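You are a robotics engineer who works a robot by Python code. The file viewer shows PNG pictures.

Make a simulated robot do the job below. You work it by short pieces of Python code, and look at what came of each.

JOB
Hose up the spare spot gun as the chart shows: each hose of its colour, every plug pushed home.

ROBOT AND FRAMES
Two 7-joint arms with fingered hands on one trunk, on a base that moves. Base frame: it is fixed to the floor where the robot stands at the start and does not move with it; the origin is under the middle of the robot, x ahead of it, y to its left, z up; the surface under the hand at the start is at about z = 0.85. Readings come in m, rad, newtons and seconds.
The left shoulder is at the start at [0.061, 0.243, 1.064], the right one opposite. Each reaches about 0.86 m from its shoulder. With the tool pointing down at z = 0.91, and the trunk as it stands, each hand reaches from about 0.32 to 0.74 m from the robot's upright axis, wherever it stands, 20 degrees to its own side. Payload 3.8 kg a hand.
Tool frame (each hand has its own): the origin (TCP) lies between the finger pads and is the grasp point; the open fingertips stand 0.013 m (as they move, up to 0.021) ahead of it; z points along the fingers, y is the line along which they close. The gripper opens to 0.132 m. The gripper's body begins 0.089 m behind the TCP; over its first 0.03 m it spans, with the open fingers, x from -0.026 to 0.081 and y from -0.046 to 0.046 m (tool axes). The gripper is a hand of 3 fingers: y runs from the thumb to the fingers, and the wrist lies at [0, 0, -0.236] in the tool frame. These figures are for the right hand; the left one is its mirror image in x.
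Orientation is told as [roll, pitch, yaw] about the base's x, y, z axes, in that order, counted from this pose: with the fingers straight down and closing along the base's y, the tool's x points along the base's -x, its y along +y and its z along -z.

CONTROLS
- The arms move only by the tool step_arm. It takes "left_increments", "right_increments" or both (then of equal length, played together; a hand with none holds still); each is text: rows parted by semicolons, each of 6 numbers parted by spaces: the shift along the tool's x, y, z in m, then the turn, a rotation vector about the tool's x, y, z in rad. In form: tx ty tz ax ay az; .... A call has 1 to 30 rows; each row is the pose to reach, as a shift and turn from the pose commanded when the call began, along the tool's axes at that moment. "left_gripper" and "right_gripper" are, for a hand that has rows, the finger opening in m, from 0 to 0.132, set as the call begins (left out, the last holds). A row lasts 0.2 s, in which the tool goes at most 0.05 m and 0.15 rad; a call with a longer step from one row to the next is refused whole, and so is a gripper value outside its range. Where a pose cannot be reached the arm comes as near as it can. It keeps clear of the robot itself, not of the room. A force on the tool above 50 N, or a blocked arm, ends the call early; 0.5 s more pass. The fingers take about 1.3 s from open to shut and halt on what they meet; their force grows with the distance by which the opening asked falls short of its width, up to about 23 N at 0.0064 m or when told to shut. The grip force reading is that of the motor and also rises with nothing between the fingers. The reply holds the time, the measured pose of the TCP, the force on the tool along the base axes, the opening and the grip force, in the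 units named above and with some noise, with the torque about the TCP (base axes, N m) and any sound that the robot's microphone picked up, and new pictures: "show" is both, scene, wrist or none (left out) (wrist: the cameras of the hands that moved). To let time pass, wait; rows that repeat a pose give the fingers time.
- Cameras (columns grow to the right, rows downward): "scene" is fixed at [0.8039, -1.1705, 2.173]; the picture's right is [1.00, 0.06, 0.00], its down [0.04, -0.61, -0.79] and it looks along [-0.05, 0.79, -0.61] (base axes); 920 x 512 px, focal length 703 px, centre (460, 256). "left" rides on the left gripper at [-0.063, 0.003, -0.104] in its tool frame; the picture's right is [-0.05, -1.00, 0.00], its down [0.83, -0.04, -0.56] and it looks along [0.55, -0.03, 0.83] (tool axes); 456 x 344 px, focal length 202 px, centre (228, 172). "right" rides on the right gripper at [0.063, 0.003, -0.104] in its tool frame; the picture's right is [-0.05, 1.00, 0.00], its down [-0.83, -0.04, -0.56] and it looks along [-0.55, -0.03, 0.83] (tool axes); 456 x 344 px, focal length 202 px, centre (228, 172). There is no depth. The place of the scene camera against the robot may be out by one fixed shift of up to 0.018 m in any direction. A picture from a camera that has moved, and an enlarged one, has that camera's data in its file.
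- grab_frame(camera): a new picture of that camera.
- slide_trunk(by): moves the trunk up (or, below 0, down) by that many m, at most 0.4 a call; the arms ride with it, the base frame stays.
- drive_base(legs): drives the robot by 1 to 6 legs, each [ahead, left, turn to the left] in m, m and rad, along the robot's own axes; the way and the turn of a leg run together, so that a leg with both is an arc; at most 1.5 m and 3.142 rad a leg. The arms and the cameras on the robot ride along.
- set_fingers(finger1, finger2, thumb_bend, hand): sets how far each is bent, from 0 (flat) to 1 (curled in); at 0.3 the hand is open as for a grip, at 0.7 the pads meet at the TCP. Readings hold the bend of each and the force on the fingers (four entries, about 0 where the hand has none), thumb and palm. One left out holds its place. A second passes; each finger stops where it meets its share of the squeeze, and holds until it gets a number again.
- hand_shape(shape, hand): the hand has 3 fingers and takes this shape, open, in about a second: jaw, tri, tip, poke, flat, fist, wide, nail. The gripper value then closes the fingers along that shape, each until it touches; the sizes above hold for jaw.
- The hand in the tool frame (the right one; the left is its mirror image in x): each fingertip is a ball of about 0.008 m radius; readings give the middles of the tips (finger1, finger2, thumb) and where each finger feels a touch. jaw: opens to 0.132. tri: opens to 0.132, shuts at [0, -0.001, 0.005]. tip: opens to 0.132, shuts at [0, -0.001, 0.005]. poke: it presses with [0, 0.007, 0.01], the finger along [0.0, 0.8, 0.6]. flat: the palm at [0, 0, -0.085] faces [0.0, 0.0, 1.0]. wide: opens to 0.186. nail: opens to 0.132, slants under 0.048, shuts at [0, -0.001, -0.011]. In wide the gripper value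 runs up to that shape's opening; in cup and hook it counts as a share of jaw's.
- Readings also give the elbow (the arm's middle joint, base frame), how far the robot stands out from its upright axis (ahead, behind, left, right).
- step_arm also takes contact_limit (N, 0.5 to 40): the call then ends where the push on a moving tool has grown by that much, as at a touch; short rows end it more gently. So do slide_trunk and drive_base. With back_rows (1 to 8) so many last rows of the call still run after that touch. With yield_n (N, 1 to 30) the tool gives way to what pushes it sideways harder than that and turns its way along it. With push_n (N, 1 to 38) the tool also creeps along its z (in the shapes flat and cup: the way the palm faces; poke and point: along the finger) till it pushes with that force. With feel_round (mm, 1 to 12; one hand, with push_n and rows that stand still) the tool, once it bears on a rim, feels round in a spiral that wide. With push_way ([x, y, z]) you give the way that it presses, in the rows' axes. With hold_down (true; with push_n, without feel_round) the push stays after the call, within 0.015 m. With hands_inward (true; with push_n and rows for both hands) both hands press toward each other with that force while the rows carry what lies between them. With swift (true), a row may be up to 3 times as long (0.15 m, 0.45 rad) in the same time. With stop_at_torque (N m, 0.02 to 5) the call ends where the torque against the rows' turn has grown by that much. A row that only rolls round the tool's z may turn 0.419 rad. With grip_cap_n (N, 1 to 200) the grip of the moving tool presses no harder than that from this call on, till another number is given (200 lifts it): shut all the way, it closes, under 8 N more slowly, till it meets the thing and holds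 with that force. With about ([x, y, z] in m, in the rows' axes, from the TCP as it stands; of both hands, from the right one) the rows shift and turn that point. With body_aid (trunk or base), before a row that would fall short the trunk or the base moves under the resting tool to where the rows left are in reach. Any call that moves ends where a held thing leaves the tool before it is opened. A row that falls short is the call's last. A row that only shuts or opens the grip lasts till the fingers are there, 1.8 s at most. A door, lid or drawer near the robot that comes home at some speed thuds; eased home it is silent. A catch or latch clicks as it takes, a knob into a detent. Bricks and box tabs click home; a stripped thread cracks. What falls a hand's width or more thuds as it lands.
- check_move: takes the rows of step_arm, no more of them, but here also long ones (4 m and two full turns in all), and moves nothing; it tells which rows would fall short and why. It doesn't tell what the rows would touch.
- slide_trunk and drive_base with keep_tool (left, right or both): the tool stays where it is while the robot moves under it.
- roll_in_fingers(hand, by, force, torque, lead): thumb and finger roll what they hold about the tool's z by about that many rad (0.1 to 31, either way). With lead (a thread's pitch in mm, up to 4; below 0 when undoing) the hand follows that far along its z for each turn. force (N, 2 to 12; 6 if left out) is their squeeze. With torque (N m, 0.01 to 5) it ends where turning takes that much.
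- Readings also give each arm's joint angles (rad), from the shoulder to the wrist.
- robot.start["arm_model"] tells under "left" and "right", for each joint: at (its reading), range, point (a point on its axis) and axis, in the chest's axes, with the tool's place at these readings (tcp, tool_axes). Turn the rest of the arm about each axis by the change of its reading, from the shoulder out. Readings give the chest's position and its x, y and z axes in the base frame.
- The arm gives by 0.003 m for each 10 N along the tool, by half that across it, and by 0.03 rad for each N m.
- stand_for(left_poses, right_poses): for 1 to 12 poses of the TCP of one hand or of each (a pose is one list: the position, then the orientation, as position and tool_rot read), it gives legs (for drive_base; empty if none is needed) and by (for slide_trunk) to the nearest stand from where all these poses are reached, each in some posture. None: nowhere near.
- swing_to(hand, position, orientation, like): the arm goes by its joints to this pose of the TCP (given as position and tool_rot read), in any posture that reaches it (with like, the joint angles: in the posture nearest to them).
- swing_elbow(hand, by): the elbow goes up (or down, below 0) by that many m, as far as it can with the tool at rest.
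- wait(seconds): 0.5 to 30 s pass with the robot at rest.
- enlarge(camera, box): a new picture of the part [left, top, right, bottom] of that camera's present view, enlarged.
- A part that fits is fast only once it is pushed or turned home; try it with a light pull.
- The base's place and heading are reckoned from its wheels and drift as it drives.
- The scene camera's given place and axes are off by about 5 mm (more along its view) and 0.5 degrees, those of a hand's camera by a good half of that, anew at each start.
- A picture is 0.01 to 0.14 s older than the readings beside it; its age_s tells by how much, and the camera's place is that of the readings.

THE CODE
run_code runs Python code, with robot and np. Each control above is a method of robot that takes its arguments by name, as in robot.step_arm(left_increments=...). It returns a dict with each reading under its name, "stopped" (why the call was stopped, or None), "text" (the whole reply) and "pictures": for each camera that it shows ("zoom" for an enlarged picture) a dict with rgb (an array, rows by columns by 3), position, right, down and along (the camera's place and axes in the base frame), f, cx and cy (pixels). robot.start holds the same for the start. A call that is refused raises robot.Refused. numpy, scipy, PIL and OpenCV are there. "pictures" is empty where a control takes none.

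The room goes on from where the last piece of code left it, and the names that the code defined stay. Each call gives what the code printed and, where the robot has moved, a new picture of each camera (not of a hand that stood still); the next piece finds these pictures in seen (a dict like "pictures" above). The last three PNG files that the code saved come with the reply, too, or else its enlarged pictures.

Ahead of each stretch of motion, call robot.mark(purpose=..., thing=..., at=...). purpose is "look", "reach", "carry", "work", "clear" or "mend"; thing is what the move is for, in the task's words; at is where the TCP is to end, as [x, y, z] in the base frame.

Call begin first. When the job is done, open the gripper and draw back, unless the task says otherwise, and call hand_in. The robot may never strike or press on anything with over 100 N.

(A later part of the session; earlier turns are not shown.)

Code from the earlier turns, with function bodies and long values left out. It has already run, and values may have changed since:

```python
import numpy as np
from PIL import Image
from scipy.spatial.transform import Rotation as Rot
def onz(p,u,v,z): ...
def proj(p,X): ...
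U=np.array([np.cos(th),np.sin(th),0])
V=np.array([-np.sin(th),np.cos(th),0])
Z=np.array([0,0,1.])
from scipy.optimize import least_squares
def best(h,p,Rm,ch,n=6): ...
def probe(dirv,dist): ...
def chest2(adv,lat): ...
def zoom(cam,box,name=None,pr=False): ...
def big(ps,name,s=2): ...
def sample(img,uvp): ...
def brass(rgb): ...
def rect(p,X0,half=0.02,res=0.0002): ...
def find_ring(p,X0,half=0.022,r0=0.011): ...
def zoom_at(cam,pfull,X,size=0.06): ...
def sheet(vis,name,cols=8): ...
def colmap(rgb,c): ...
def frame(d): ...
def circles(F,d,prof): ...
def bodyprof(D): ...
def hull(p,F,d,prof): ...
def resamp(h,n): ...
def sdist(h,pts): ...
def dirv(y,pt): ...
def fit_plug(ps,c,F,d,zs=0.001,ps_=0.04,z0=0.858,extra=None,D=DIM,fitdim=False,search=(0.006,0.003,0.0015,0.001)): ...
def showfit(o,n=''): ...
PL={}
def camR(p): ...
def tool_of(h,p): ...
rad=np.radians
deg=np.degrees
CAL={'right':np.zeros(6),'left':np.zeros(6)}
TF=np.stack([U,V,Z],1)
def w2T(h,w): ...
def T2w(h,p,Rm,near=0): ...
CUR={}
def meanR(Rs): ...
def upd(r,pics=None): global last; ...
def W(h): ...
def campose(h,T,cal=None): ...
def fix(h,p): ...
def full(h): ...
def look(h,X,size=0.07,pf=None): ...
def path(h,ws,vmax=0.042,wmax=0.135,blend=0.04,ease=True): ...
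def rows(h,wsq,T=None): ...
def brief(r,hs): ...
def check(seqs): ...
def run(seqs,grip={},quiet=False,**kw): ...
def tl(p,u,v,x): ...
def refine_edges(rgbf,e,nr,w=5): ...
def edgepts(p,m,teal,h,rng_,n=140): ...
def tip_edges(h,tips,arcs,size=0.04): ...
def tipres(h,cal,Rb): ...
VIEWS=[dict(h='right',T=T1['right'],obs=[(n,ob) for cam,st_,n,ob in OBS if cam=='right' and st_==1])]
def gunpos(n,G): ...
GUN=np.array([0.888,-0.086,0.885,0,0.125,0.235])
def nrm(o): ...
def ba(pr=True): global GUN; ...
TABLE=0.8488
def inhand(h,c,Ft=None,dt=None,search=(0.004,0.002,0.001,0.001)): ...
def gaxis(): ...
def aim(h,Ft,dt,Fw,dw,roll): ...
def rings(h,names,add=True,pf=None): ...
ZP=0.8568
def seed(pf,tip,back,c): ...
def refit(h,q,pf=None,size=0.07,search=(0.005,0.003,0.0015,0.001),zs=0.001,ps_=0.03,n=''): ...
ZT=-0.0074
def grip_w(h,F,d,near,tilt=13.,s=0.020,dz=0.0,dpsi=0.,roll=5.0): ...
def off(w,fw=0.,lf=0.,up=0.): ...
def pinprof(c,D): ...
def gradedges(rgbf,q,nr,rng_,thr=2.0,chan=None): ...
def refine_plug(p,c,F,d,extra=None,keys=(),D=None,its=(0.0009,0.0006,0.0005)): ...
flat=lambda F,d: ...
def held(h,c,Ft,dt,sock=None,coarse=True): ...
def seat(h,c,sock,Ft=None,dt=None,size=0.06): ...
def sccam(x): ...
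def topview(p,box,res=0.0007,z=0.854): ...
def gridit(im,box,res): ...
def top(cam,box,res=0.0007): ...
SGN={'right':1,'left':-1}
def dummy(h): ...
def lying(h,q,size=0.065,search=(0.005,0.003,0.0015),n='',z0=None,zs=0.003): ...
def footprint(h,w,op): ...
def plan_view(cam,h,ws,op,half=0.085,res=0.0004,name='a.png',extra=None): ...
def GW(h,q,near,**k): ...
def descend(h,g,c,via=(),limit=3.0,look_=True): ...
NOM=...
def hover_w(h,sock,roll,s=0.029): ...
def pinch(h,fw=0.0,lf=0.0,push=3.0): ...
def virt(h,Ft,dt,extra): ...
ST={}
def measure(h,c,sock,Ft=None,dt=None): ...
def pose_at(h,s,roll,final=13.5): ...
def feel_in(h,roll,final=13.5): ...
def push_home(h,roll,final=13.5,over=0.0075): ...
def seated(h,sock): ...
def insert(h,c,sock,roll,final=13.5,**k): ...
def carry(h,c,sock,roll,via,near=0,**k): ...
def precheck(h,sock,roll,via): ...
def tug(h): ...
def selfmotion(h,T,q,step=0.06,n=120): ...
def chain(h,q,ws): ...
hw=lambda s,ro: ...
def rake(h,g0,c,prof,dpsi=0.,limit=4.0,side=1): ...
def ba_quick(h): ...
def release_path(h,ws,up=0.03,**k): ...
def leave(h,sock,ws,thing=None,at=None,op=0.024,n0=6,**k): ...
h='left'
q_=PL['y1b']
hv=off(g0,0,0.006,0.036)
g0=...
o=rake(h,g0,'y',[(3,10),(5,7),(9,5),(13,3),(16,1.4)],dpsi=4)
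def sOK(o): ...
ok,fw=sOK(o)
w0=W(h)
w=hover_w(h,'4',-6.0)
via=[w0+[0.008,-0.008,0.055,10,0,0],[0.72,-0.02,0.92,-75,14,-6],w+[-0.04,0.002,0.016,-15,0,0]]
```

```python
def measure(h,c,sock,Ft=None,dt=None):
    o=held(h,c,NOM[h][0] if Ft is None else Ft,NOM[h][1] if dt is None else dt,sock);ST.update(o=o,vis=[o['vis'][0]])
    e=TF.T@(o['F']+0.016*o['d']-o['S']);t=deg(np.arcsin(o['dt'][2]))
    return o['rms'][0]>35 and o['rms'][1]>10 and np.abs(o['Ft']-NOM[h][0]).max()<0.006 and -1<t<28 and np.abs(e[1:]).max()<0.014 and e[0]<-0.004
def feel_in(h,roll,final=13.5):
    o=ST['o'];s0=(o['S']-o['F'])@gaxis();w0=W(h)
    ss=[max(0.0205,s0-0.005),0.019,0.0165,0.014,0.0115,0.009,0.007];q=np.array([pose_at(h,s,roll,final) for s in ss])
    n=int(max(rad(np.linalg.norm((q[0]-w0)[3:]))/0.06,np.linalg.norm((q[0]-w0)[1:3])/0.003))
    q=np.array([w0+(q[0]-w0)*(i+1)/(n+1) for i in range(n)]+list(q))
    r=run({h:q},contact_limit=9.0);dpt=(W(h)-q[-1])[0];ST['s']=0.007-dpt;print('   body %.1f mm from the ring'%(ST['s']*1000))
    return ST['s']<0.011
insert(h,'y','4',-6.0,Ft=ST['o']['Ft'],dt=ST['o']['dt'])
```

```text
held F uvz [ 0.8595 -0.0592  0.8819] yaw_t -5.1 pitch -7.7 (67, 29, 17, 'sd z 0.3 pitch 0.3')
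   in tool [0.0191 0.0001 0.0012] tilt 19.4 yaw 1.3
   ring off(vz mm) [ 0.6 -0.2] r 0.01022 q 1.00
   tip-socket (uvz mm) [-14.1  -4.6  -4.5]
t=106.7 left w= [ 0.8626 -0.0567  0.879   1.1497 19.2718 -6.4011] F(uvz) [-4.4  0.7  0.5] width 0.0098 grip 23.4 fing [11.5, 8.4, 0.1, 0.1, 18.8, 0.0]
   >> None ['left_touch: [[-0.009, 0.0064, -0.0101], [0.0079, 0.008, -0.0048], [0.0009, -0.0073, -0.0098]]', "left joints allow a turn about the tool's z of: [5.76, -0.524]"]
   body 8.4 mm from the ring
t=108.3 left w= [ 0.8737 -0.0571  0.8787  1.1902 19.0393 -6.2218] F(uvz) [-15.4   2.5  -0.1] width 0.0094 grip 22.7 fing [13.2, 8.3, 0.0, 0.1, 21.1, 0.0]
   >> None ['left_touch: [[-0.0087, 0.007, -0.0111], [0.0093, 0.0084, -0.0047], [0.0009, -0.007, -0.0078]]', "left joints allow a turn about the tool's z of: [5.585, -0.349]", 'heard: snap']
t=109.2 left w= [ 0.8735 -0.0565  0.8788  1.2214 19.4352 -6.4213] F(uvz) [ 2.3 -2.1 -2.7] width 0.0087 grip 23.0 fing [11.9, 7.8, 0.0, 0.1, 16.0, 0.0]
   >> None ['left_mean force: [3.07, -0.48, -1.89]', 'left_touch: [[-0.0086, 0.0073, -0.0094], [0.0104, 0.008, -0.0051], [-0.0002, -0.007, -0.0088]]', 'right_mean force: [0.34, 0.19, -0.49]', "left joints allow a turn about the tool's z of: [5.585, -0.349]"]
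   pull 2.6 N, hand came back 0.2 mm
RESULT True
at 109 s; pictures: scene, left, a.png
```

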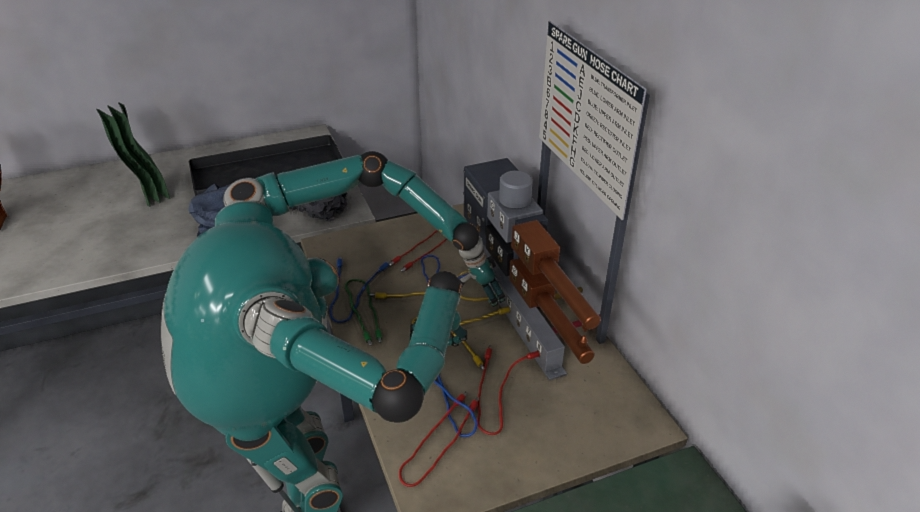

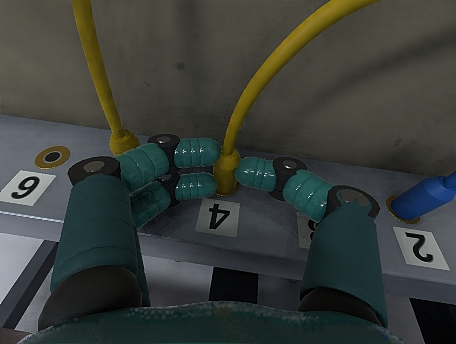

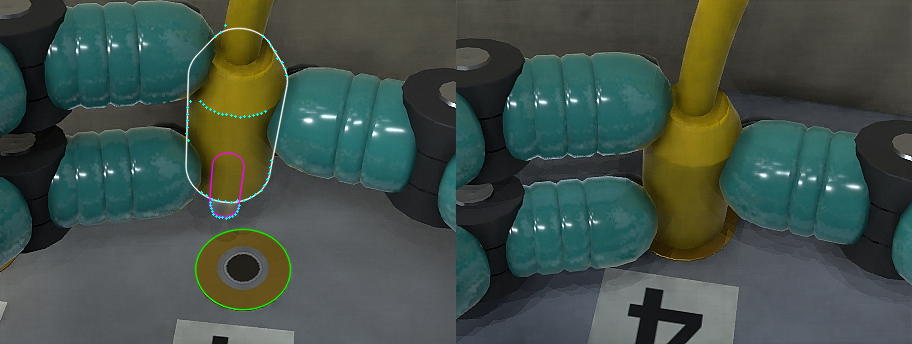

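```python
for h_,sx in (('left',-1),):
    d=np.array([-0.96*sx,-0.04,0.28]);NOM[h_]=(np.array([-0.020*sx,-0.0015,0.0]),d/np.linalg.norm(d))
h='left';w0=W(h)
if leave(h,'4',[w0+[-0.07,0.02,0.09,-15,0,0],[0.72,0.21,1.0,-115,15,-5]],op=0.022):
    rings('left','3678');
    Image.fromarray(top('left',(0.48,0.9,-0.3,0.3),0.0007)).save('a.png')
    Image.fromarray(top('right',(0.48,0.9,-0.45,0.15),0.0007)).save('b.png')
```

```text
t=113.9 left w= [   0.7202    0.2093    1.0028 -114.853    15.046    -5.2767] F(uvz) [ 0.6  0.1 -0.8] width 0.0207 grip 0.0 fing [0.0, 0.1, 0.0, 0.0, 0.0, 0.0]
   >> None ["left joints allow a turn about the tool's z of: [3.316, -3.142]"]
  ring 3 off(vz mm) [1.2 0.6] r 0.0102 q 0.83
at 114 s; pictures: scene, left, a.png, b.png
```

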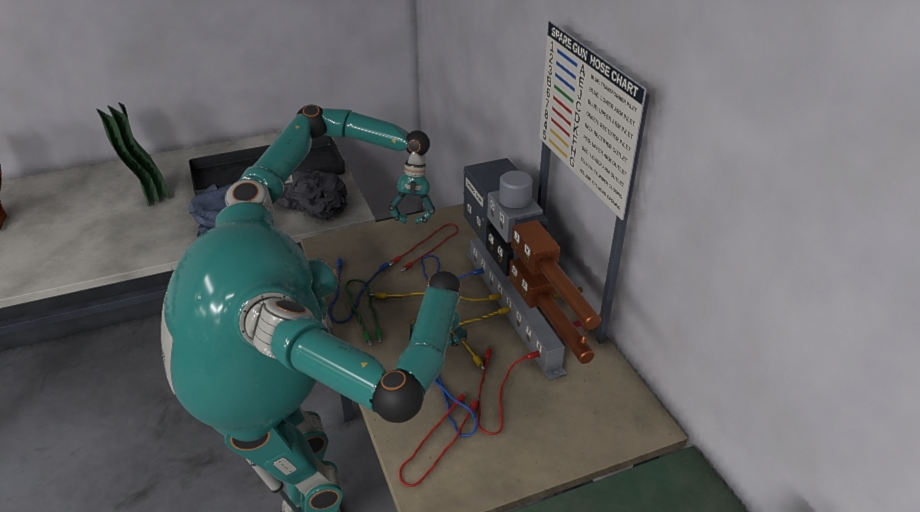

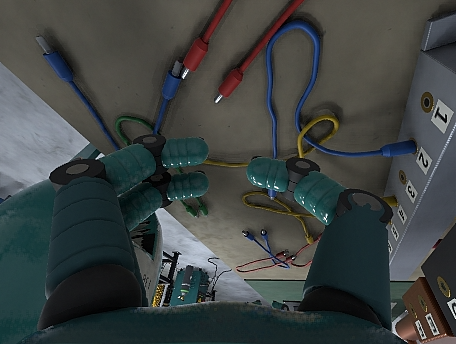

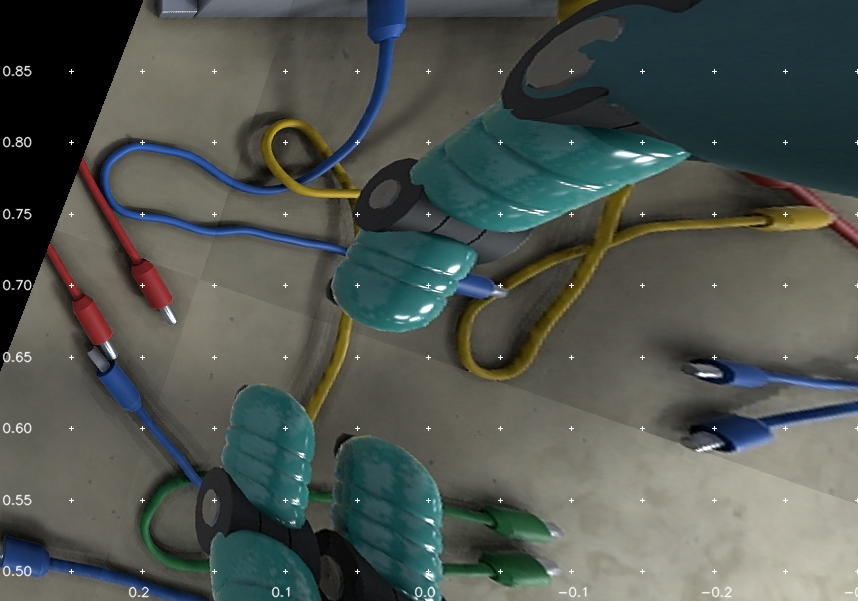

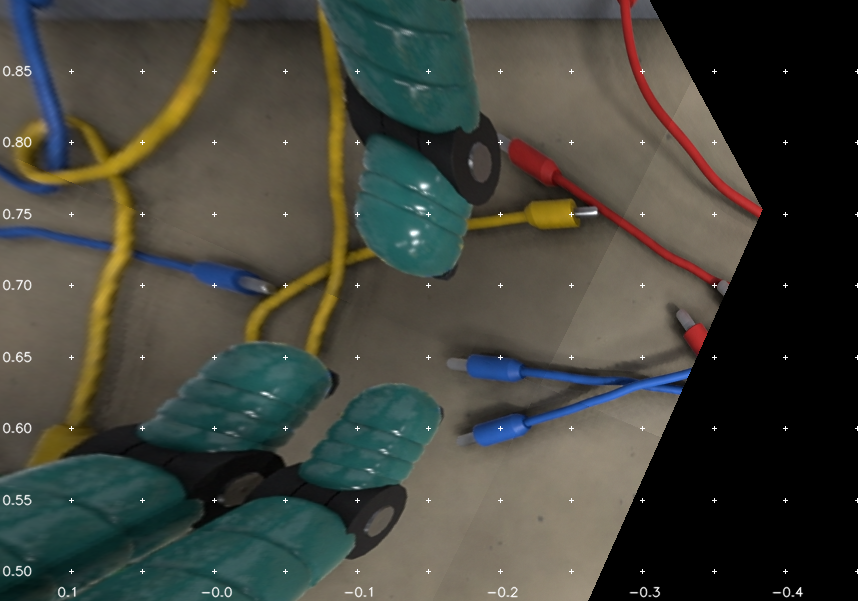

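```python
h='right';pf=full(h)
def seedz(pf,tip,back,c,z):
    T=onz(pf,*tip,z);B=onz(pf,*back,z);d=(T-B)/np.linalg.norm(T-B);return dict(F=(T+B)/2+0.008*d,d=d,c=c)
PL['b3a']=seedz(pf,(268,127),(250,98),'b',0.865)
o=lying(h,PL['b3a'],n='b3a',z0=0.865,zs=0.02,search=(0.006,0.004,0.002,0.001));o2=lying(h,PL['b3b'],n='b3b')
sheet(o['vis']+o2['vis'],'a.png',2)
print(proj(pf,PL['b3a']['F']))
```

```text
b3a F uvz [ 0.5956 -0.189   0.8563] yaw_t 106.7 pitch 0.7 (130, 51, 24, 'sd z 0.5 pitch 0.4')
b3b F uvz [ 0.6434 -0.1844  0.8571] yaw_t 84.2 pitch 4.8 (132, 61, 24, 'sd z 0.5 pitch 0.4')
[264.5649 116.7216]
at 114 s; pictures: a.png
```

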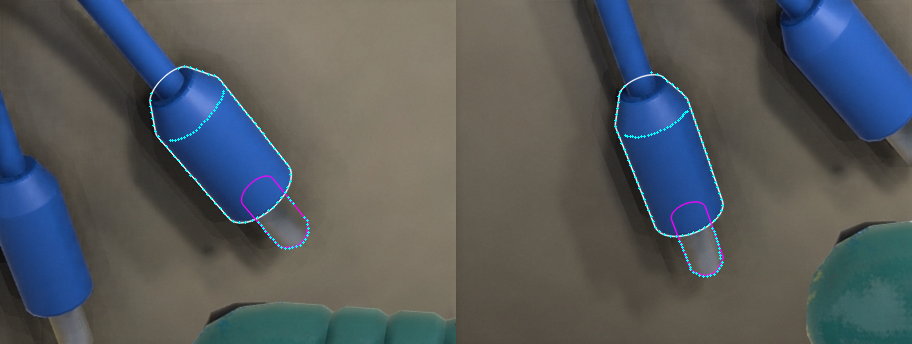

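```python
h='right';q_=PL['b3a'];g0=GW(h,q_,100);hv=off(g0,0,0.002,0.034)
robot.mark(purpose='reach',thing='blue hose plug for socket 3',at=list(w2T(h,off(g0,0,0.022))[0]))
q=path(h,[hv+[0.003,-0.008,0.03,-5,0,0],hv]);t=check({h:np.r_[q,[off(g0,0,0.022)+[0,0,0,5,0,0]]]})['text'];print(t[:150])
if t.startswith('every'):
    r=run({h:q},{h:0.022});print(r['right_joint angles'])
    o=lying(h,q_,n='b3a');g0=GW(h,q_,100)
    plan_view(h,h,[off(g0,0,0.003),off(g0,0,0.022)+[0,0,0,4,0,0]],0.022,extra=o['vis'][0])
```

```text
every row is in reach
right fingertips at the last pose, as now bent (base frame): [[0.612, 0.03, 0.86], [0.595, 0.046, 0.867], [0.632, 0.068, 0.861]]
t=115.7 right w= [  0.5972  -0.2085   0.885  106.4583  14.9221   5.3078] F(uvz) [-0.1 -0.7 -0.5] width 0.0218 grip 0.1 fing [0.0, 0.0, 0.0, 0.0, 0.0, 0.1]
   >> None ["right joints allow a turn about the tool's z of: [5.236, -0.698]"]
[1.213, 1.155, -1.093, 2.117, 1.634, -1.363, -2.239]
b3a F uvz [ 0.5951 -0.1896  0.8565] yaw_t 106.4 pitch 0.4 (130, 40, 24, 'sd z 0.2 pitch 0.3')
at 116 s; pictures: scene, right, a.png
```

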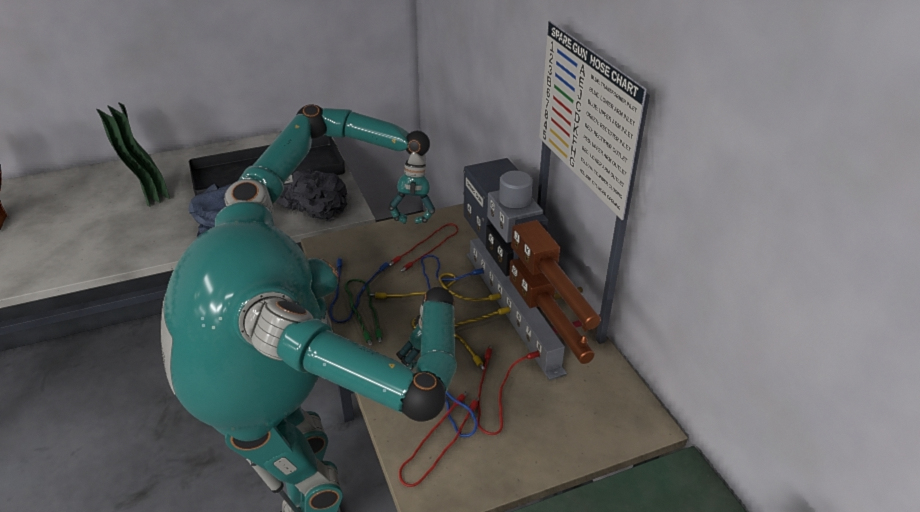

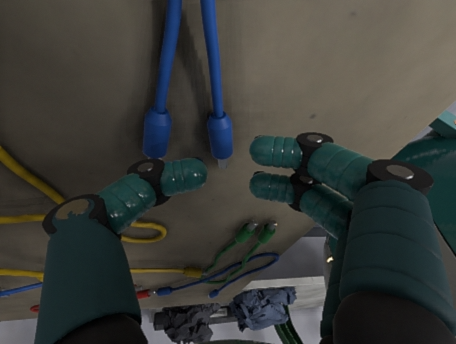

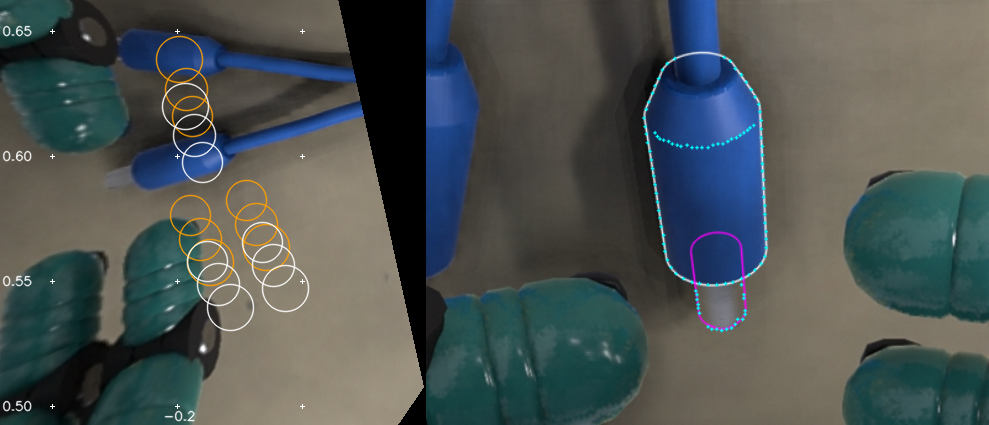

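```python
o=rake(h,g0,'b',[(3,15),(7,13.8),(10,13),(13.5,11.3),(16.5,8.8),(19,5.8),(21.5,2.8),(23,1.3)],dpsi=4)
ok,fw=sOK(o);w0=W(h)
via=[w0+[0.01,-0.012,0.07,-4,0,0],[0.75,-0.26,1.02,80,14,5],[0.76,-0.17,1.10,60,14,5],[0.73,-0.03,1.11,35,13,4]]
if ok and precheck(h,'3',3.0,via) and pinch(h,fw):
    robot.mark(purpose='carry',thing='blue hose plug to socket 3',at=list(w2T(h,hover_w(h,'3',3))[0]))
    r=run({h:path(h,via,vmax=0.036)})
    Image.fromarray(zoom('scene',[370,250,570,500])['rgb']).save('b.png')
```

```text
t=117.9 right w= [  0.5882  -0.2128   0.8638 108.7862  15.1263   4.6653] F(uvz) [ 0.4 -0.1  1.7] width 0.0218 grip 0.0 fing [0.1, 0.0, 0.1, 0.0, 1.8, 0.0]
   >> stopped in row 9 (right hand): the force on the tool changed by as much as was asked; the commanded pose now lies on the row's line, as far along as the tool got ['right_touch: [-, -, [0.0058, -0.0144, -0.0025]]', "right joints allow a turn about the tool's z of: [5.236, -0.698]", "stopped in row 9 (right hand): the force on the tool changed by as much as was asked; the commanded pose now lies on the row's line, as far along as the tool got"]
   off plan (uvz mm) [11.5  1.4 14. ]
held F uvz [ 0.5889 -0.1933  0.8606] yaw_t 110.1 pitch -5.9 (14, 18, 5, 'sd z 0.8 pitch 0.7')
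   in tool [-0.017  -0.0072  0.0073] tilt 21.1 yaw 0.8
   s=22.9
at 118 s; pictures: scene, right, a.png
```

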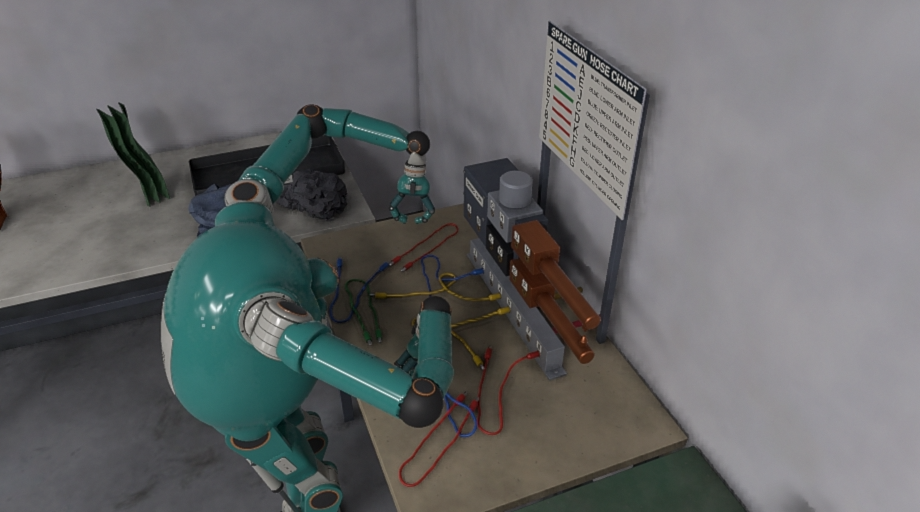

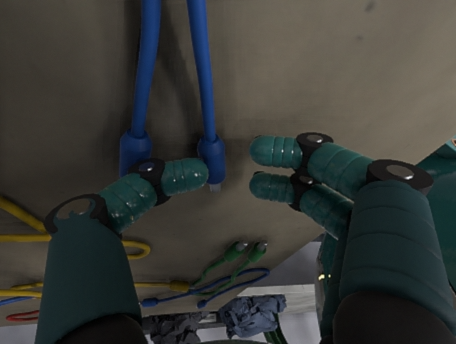

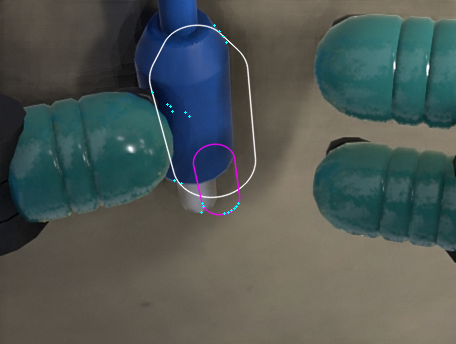

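```python
def thumb_rake(h,g0,c,prof,dpsi=0.,limit=4.0,op=0.022,pre=()):
    """prof: thumb ball (mm outside the plug's axis, mm over the table, roll in deg)"""
    sg=SGN[h];tb=np.array([0,-op/2-0.0096,-0.0123]);pt,Rt=w2T(h,g0);ax=pt+Rt@np.array([0,-0.001,ZT]);tb0=pt+Rt@tb
    a=rad(g0[3]);lf=TF@np.array([-np.sin(a),np.cos(a),0])*sg;e0=(ax-tb0)@lf;E0,E1=prof[0][0],prof[-1][0]
    def mk(e,hh,ro):
        w=g0.copy();w[5]=sg*ro;w[3]+=dpsi*np.clip((E0-e)/max(E0-E1,1e-6),0,1);Rm=w2T(h,w)[1]
        X=tb0+lf*(e0-e/1000);X[2]=TABLE+0.001+hh/1000;w[:3]=TF.T@(X-Rm@tb);return w
    w0=W(h);q=[mk(*p_) for p_ in pre]
    if not pre:
        a_=mk(*prof[0]);n=max(2,int(np.ceil(np.linalg.norm((a_-w0)[:3])/0.006)));q=[w0+(a_-w0)*np.r_[[min(1,(i+1)/n*1.6)]*2,(i+1)/n,[min(1,(i+1)/n*1.3)]*3] for i in range(n-1)]
    q+=[mk(*p_) for p_ in prof];end=mk(prof[-1][0],8.3,5);q+=[end+[0,0,u/1000,0,0,0] for u in(-0.7,-1.8,-2.8,-3.6)]
    r=run({h:q},contact_limit=limit);print('   off plan (uvz mm)',np.round((W(h)-end)[:3]*1000,1))
    o=held(h,c,np.array([-0.019*SGN[h],-0.004,-0.002]),np.array([-0.966*SGN[h],0,0.259]))
    print('   s=%.1f'%(1000*(o['Ft']-[0,0,-0.0125])@o['dt']));big(o['vis'],'a.png',1);return o
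robot.mark(purpose='mend',thing='blue hose plug for socket 3',at=list(w2T(h,off(g0,0,0.023))[0]))
o=thumb_rake(h,g0,'b',[(17.5,19.5,-7.5),(16,18,-7.5),(12,17.7,-7.3),(8,16.7,-5.7),(4,14.7,-2.7),(0.5,11.8,1.2),(-2,9.7,4),(-3,8.8,5)],dpsi=4,pre=[(14,24,-1.5),(17.5,22.5,-6)])
```

```text
t=121.0 right w= [  0.5754  -0.214    0.8506 111.0979  15.073    5.4124] F(uvz) [ 0.5 -0.   1.2] width 0.0219 grip 0.1 fing [0.3, 0.0, 0.0, 0.1, 1.3, 0.0]
   >> stopped in row 13 (right hand): the force on the tool changed by as much as was asked; the commanded pose now lies on the row's line, as far along as the tool got ['right_touch: [[0.0167, 0.0141, -0.0031], -, [0.0049, -0.0213, -0.0038]]', "right joints allow a turn about the tool's z of: [5.236, -0.698]", "stopped in row 13 (right hand): the force on the tool changed by as much as was asked; the commanded pose now lies on the row's line, as far along as the tool got"]
   off plan (uvz mm) [-1.5  1.6  2.5]
held F uvz [ 0.5741 -0.1973  0.8575] yaw_t 113.4 pitch 0.1 (115, 36, 21, 'sd z 0.2 pitch 0.2')
   in tool [-0.0175 -0.0041 -0.0029] tilt 15.1 yaw 2.3
   s=19.2
at 121 s; pictures: scene, right, a.png
```

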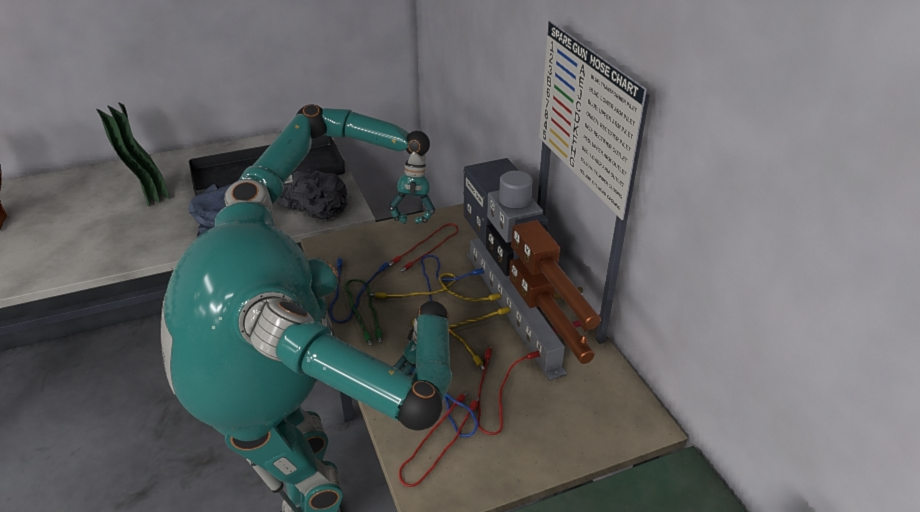

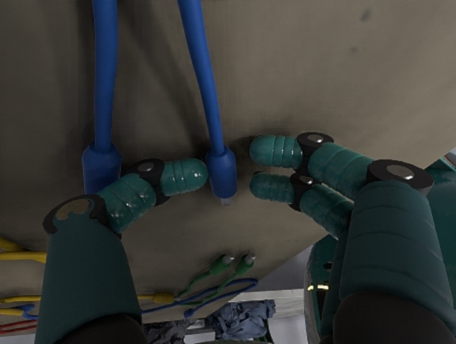

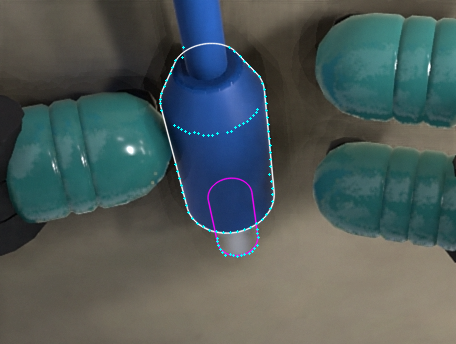

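```python
ok,fw=sOK(o);w0=W(h)
via=[w0+[0.012,-0.012,0.07,-4,0,0],[0.75,-0.26,1.02,80,14,5],[0.76,-0.17,1.10,60,14,5],[0.73,-0.03,1.11,35,13,4]]
if ok and precheck(h,'3',3.0,via) and pinch(h,fw):
    robot.mark(purpose='carry',thing='blue hose plug to socket 3',at=list(w2T(h,hover_w(h,'3',3))[0]))
    r=run({h:path(h,via,vmax=0.036)})
    Image.fromarray(zoom('scene',[370,250,570,500])['rgb']).save('b.png')
```

```text
every row is in reach
t=122.2 right w= [  0.5754  -0.2153   0.8488 111.0582  14.9935   5.5027] F(uvz) [-0.1 -0.2  1.2] width 0.0115 grip 20.7 fing [5.6, 6.8, 0.1, 0.0, 11.9, 0.0]
   >> None ['left_mean force: [-0.36, 0.09, -0.02]', 'right_mean force: [-0.64, -0.49, 2.29]', 'right_touch: [[0.0099, 0.007, -0.0095], [-0.0133, 0.0068, -0.0061], [-0.0016, -0.0078, -0.0098]]', "right joints allow a turn about the tool's z of: [5.236, -0.698]"]
t=125.8 right w= [ 0.7291 -0.0331  1.1118 34.9008 13.3312  4.0682] F(uvz) [ 0.2  0.7 -0.4] width 0.0083 grip 16.4 fing [6.6, 7.5, 0.0, 0.0, 14.2, 0.0]
   >> None ['right_touch: [[0.0095, 0.006, -0.0106], [-0.0136, 0.0052, -0.0063], [0.0001, -0.0086, -0.0108]]', "right joints allow a turn about the tool's z of: [3.84, -2.094]"]
at 126 s; pictures: scene, right, b.png
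```

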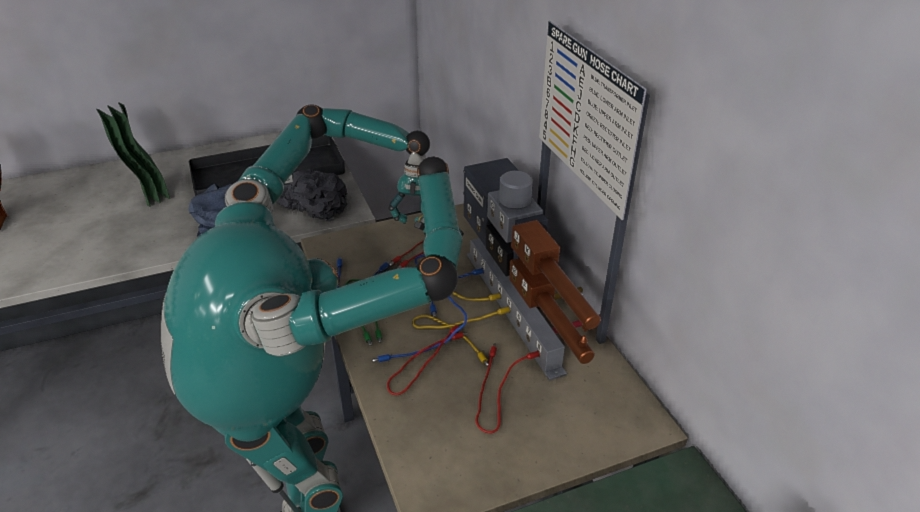

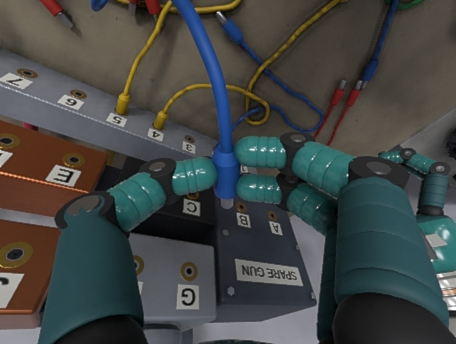

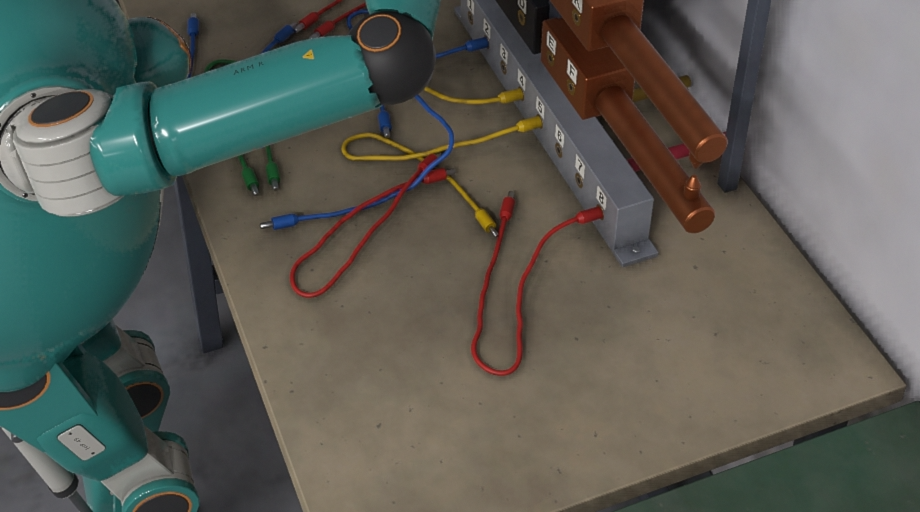

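```python
w=hover_w(h,'3',1.0);via=[w+[-0.035,-0.004,0.05,4,0,0]]
if precheck(h,'3',1.0,via) and carry(h,'b','3',1.0,via,vmax=0.036):insert(h,'b','3',1.0)
```

```text
every row is in reach
t=128.1 right w= [ 0.8414  0.0059  0.877   3.2213 11.0108  1.0014] F(uvz) [ 0.8 -0.3  0. ] width 0.008 grip 16.3 fing [7.7, 8.5, 0.0, 0.1, 16.2, 0.0]
   >> None ['right_touch: [[0.0093, 0.0063, -0.0101], [-0.0128, 0.0062, -0.0055], [-0.0005, -0.0075, -0.0097]]', "right joints allow a turn about the tool's z of: [3.665, -2.269]"]
held F uvz [0.8595 0.004  0.8832] yaw_t 0.2 pitch 0.7 (49, 43, 19, 'sd z 0.5 pitch 0.4')
   in tool [-0.0188 -0.0027 -0.0027] tilt 10.2 yaw -3.0
   ring off(vz mm) [-0.3  0.2] r 0.01021 q 0.88
   tip-socket (uvz mm) [-14.    1.   -1.2]
t=130.2 right w= [ 0.8572  0.0067  0.8796  2.815  11.3348  0.979 ] F(uvz) [-2.2 -0.3 -0.1] width 0.0081 grip 22.9 fing [10.1, 11.3, 0.1, 0.1, 21.3, 0.1]
   >> stopped in row 7 (right hand): the force on the tool changed by as much as was asked; the commanded pose now lies on the row's line, as far along as the tool got ['right_touch: [[0.0093, 0.0058, -0.0082], [-0.0108, 0.0063, -0.0046], [-0.0012, -0.0083, -0.0086]]', "right joints allow a turn about the tool's z of: [3.665, -2.269]", "stopped in row 7 (right hand): the force on the tool changed by as much as was asked; the commanded pose now lies on the row's line, as far along as the tool got"]
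   body 14.3 mm from the ring
RESULT False
at 130 s; pictures: scene, right, a.png
```

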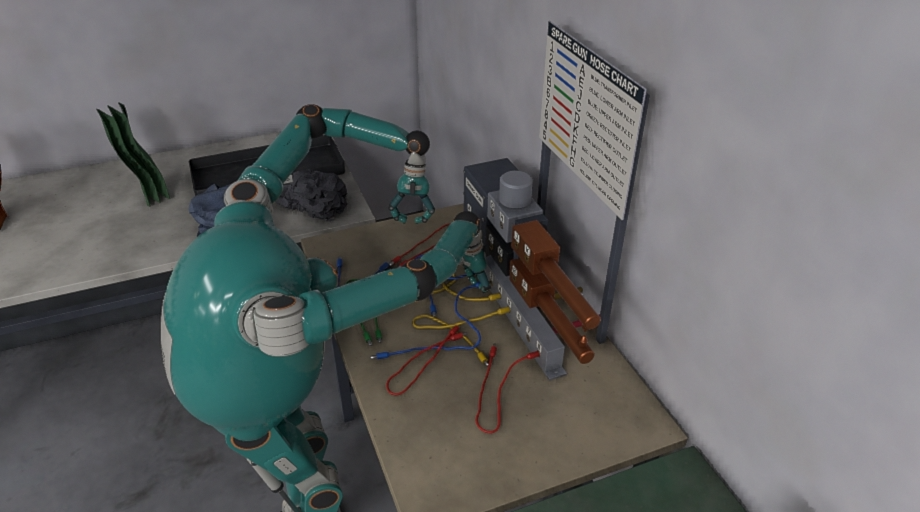

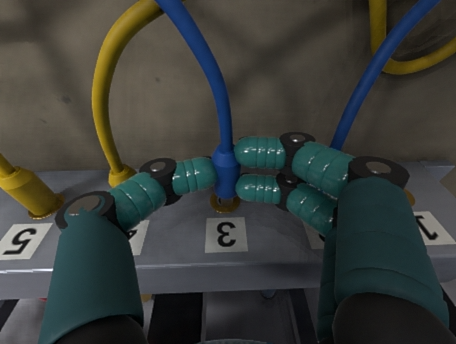

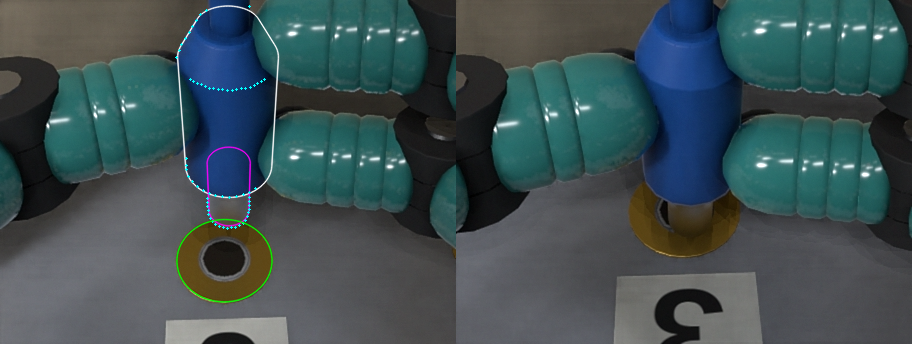

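```python
o=held(h,'b',ST['o']['Ft'],ST['o']['dt'],'3');ST.update(o=o,vis=[o['vis'][0]])
e=TF.T@(o['F']+0.016*o['d']-o['S'])
if o['ring'] and np.abs(e[1:]).max()<0.005:
    robot.mark(purpose='mend',thing='blue plug into socket 3',at=list(gunpos('3',GUN)-0.019*U))
    w0=W(h);q=np.array([w0-[0.004,0,0,0,0,0]]+[pose_at(h,s,1.0) for s in(0.019,0.0185,0.0165,0.014,0.0115,0.009,0.007)]);print(q[1])
    r=run({h:q},contact_limit=9.0);ST['s']=0.007-(W(h)-q[-1])[0];print(ST['s'])
    ok=ST['s']<0.011 and push_home(h,1.0) and tug(h);print('RESULT',ok)
seated(h,'3');sheet(ST['vis'],'a.png',2)
```

```text
held F uvz [0.8747 0.0044 0.886 ] yaw_t -0.5 pitch 0.6 (51, 41, 19, 'sd z 0.4 pitch 0.4')
   in tool [-0.0183 -0.003  -0.003 ] tilt 10.6 yaw -3.3
   ring off(vz mm) [-0.1 -0.9] r 0.01022 q 0.66
   tip-socket (uvz mm) [1.3 1.  2.7]
[ 0.8528  0.0054  0.8772  3.3092 10.7255  1.    ]
t=132.3 right w= [ 0.8639  0.004   0.8784  3.4281 12.8835  0.8226] F(uvz) [-2.7 -0.1 -2.2] width 0.0079 grip 23.2 fing [10.3, 9.0, 0.1, 0.1, 19.4, 0.0]
   >> None ['right_touch: [[0.0093, 0.0065, -0.0085], [-0.0103, 0.0061, -0.0066], [-0.0013, -0.0079, -0.0086]]', "right joints allow a turn about the tool's z of: [3.665, -2.269]"]
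0.008156659767224121
t=134.0 right w= [ 0.8738  0.0049  0.8774  3.4325 13.8528  0.9984] F(uvz) [-18.6  -3.9   0.8] width 0.0076 grip 22.8 fing [12.2, 9.2, 0.1, 0.0, 25.0, 0.0]
   >> None ['right_touch: [[0.0085, 0.0054, -0.0092], [-0.0099, 0.006, -0.0056], [-0.002, -0.0087, -0.0072]]', "right joints allow a turn about the tool's z of: [3.84, -2.094]", 'heard: snap']
t=134.9 right w= [ 0.8722  0.0049  0.8778  3.4304 14.56    1.0334] F(uvz) [ 6.   2.2 -0.4] width 0.0076 grip 23.3 fing [9.3, 10.7, 0.1, 0.0, 17.9, 0.0]
   >> None ['left_mean force: [-0.16, 0.11, 0.33]', 'right_mean force: [3.89, 3.89, -0.6]', 'right_touch: [[0.0083, 0.0059, -0.009], [-0.011, 0.0068, -0.0061], [-0.0028, -0.0082, -0.0083]]', "right joints allow a turn about the tool's z of: [3.84, -2.269]"]
   pull 5.2 N, hand came back 1.6 mm
RESULT True
at 135 s; pictures: scene, right, a.png
```

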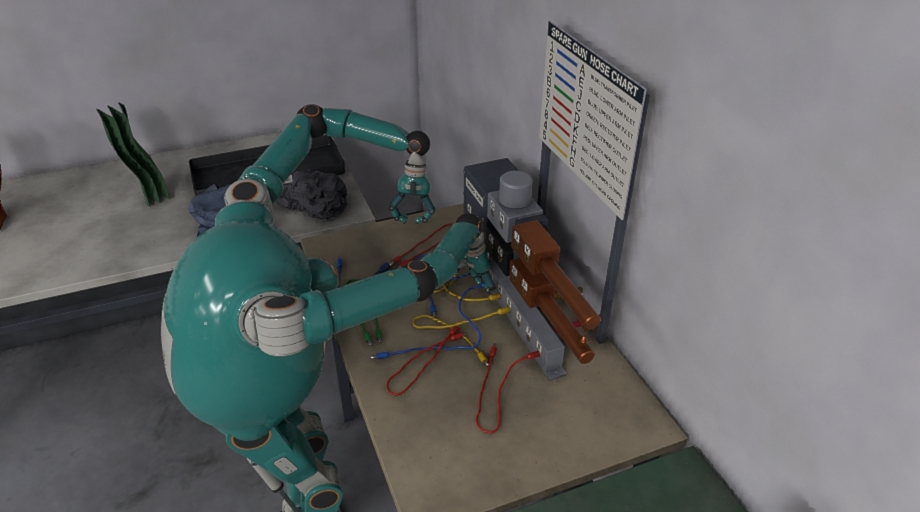

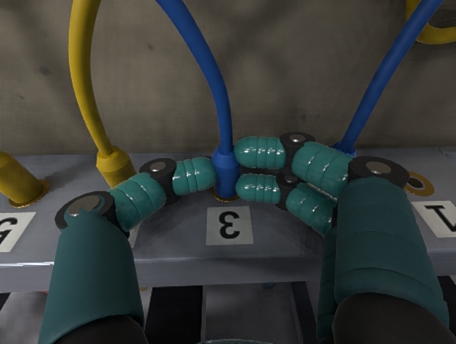

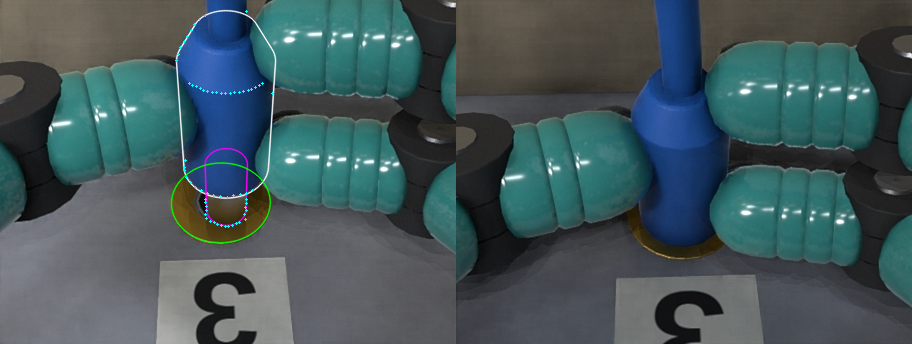

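```python
def carry(h,c,sock,roll,via,near=0,**k):
    w=hover_w(h,sock,roll);w[3]+=360*np.round((near-w[3])/360)
    robot.mark(purpose='carry',thing={'r':'red','b':'blue','y':'yellow','g':'green'}[c]+' hose plug to socket '+sock,at=list(w2T(h,w)[0]))
    q=path(h,[np.array(v,float) for v in via]+[w],**k);q=np.r_[q[:-1],[q[-1]+(q[-2]-q[-1])*0.3],q[-1:],q[-1:]]
    r=run({h:q});return not r['stopped']
def insert(h,c,sock,roll,final=13.5,**k):
    robot.mark(purpose='work',thing='push plug home in socket '+sock,at=list(gunpos(sock,GUN)-0.019*U))
    ok=measure(h,c,sock,**k)
    if not ok:print('MEASURE doubtful')
    if ok and not feel_in(h,roll,final):
        ok=False;o=held(h,c,ST['o']['Ft'],ST['o']['dt'],sock);ST['o']=o;e=TF.T@(o['F']+0.016*o['d']-o['S'])
        if o['ring'] and np.abs(e[1:]).max()<0.005 and abs(e[0])<0.003 and np.abs(e[1:]).max()>0.0008:
            robot.mark(purpose='mend',thing='plug into socket '+sock,at=list(gunpos(sock,GUN)-0.019*U))
            w0=W(h);q=np.array([w0-[0.004,0,0,0,0,0]]+[pose_at(h,s,roll,final) for s in(0.019,0.0185,0.0165,0.014,0.0115,0.009,0.007)])
            run({h:q},contact_limit=9.0);ST['s']=0.007-(W(h)-q[-1])[0];ok=ST['s']<0.011
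    ok=ok and push_home(h,roll,final) and tug(h)
    seated(h,sock);sheet(ST['vis'],'a.png',2);print('RESULT',ok);return ok
w0=W(h)
if leave(h,'3',[w0+[-0.06,-0.02,0.09,5,0,0],[0.66,-0.21,0.98,25,15,5]],op=0.022):
    Image.fromarray(top('right',(0.55,0.89,-0.42,0.08),0.0006)).save('a.png')
    Image.fromarray(top('scene',(0.42,0.92,-0.58,0.42),0.001)).save('b.png')
```

```text
t=138.1 right w= [ 0.6606 -0.2091  0.9832 24.7856 15.0099  5.0354] F(uvz) [-0.1  0.2  0. ] width 0.0206 grip 0.1 fing [0.1, 0.0, 0.1, 0.0, 0.1, 0.0]
   >> None ["right joints allow a turn about the tool's z of: [3.665, -2.269]"]
at 138 s; pictures: scene, right, a.png, b.png
```

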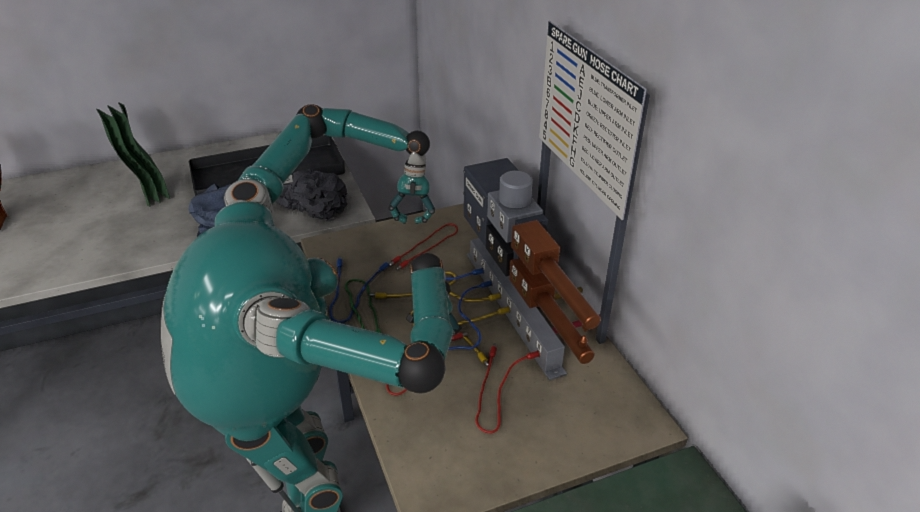

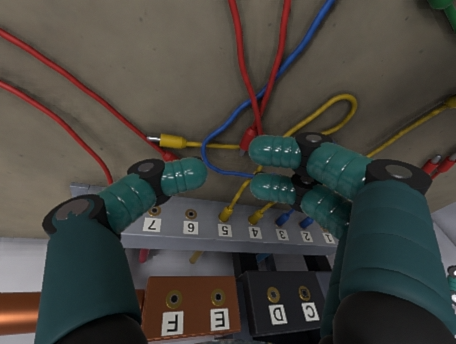

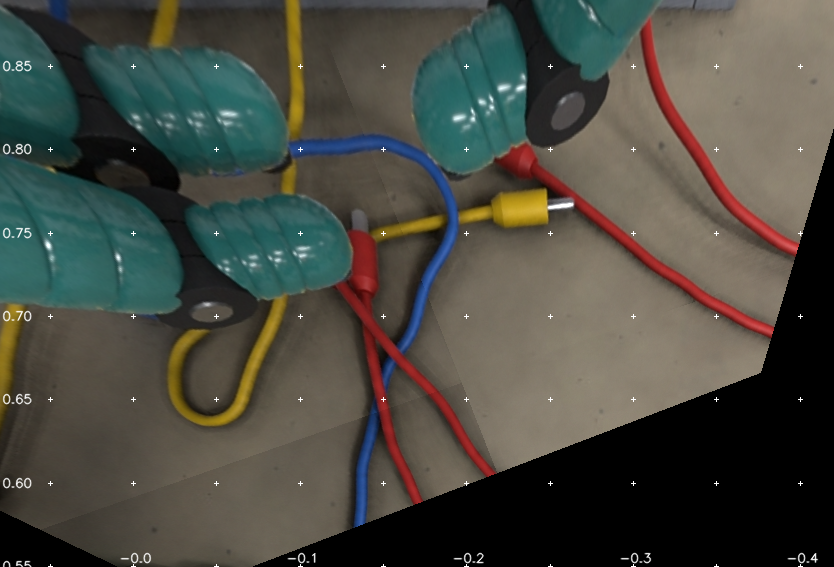

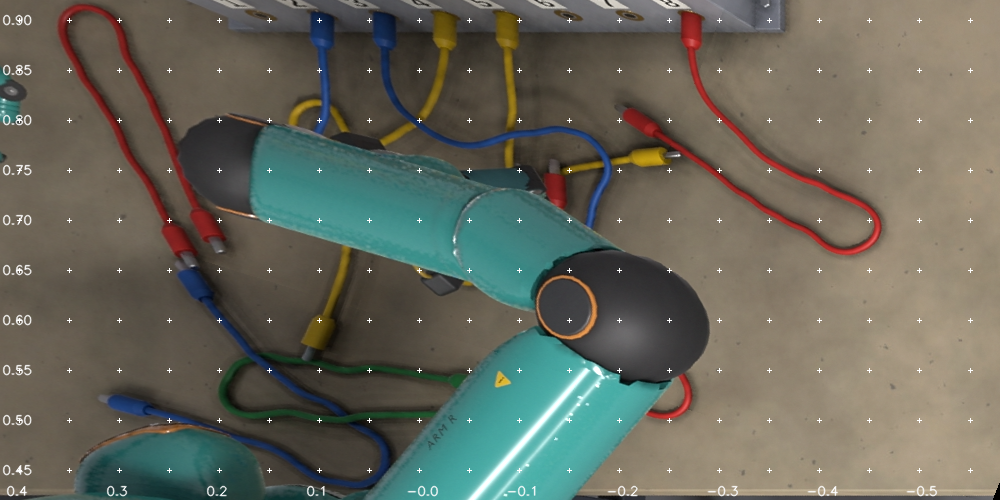

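```python
Xc=0.73*U-0.12*V+0.865*Z
a=look('right',Xc,0.17);b=look('left',Xc,0.2);c=look('scene',Xc,0.2)
big([a,b],'a.png');Image.fromarray(c['rgb']).save('b.png');za_,zb_=a,b
```

```text
at 138 s; pictures: a.png, b.png
```

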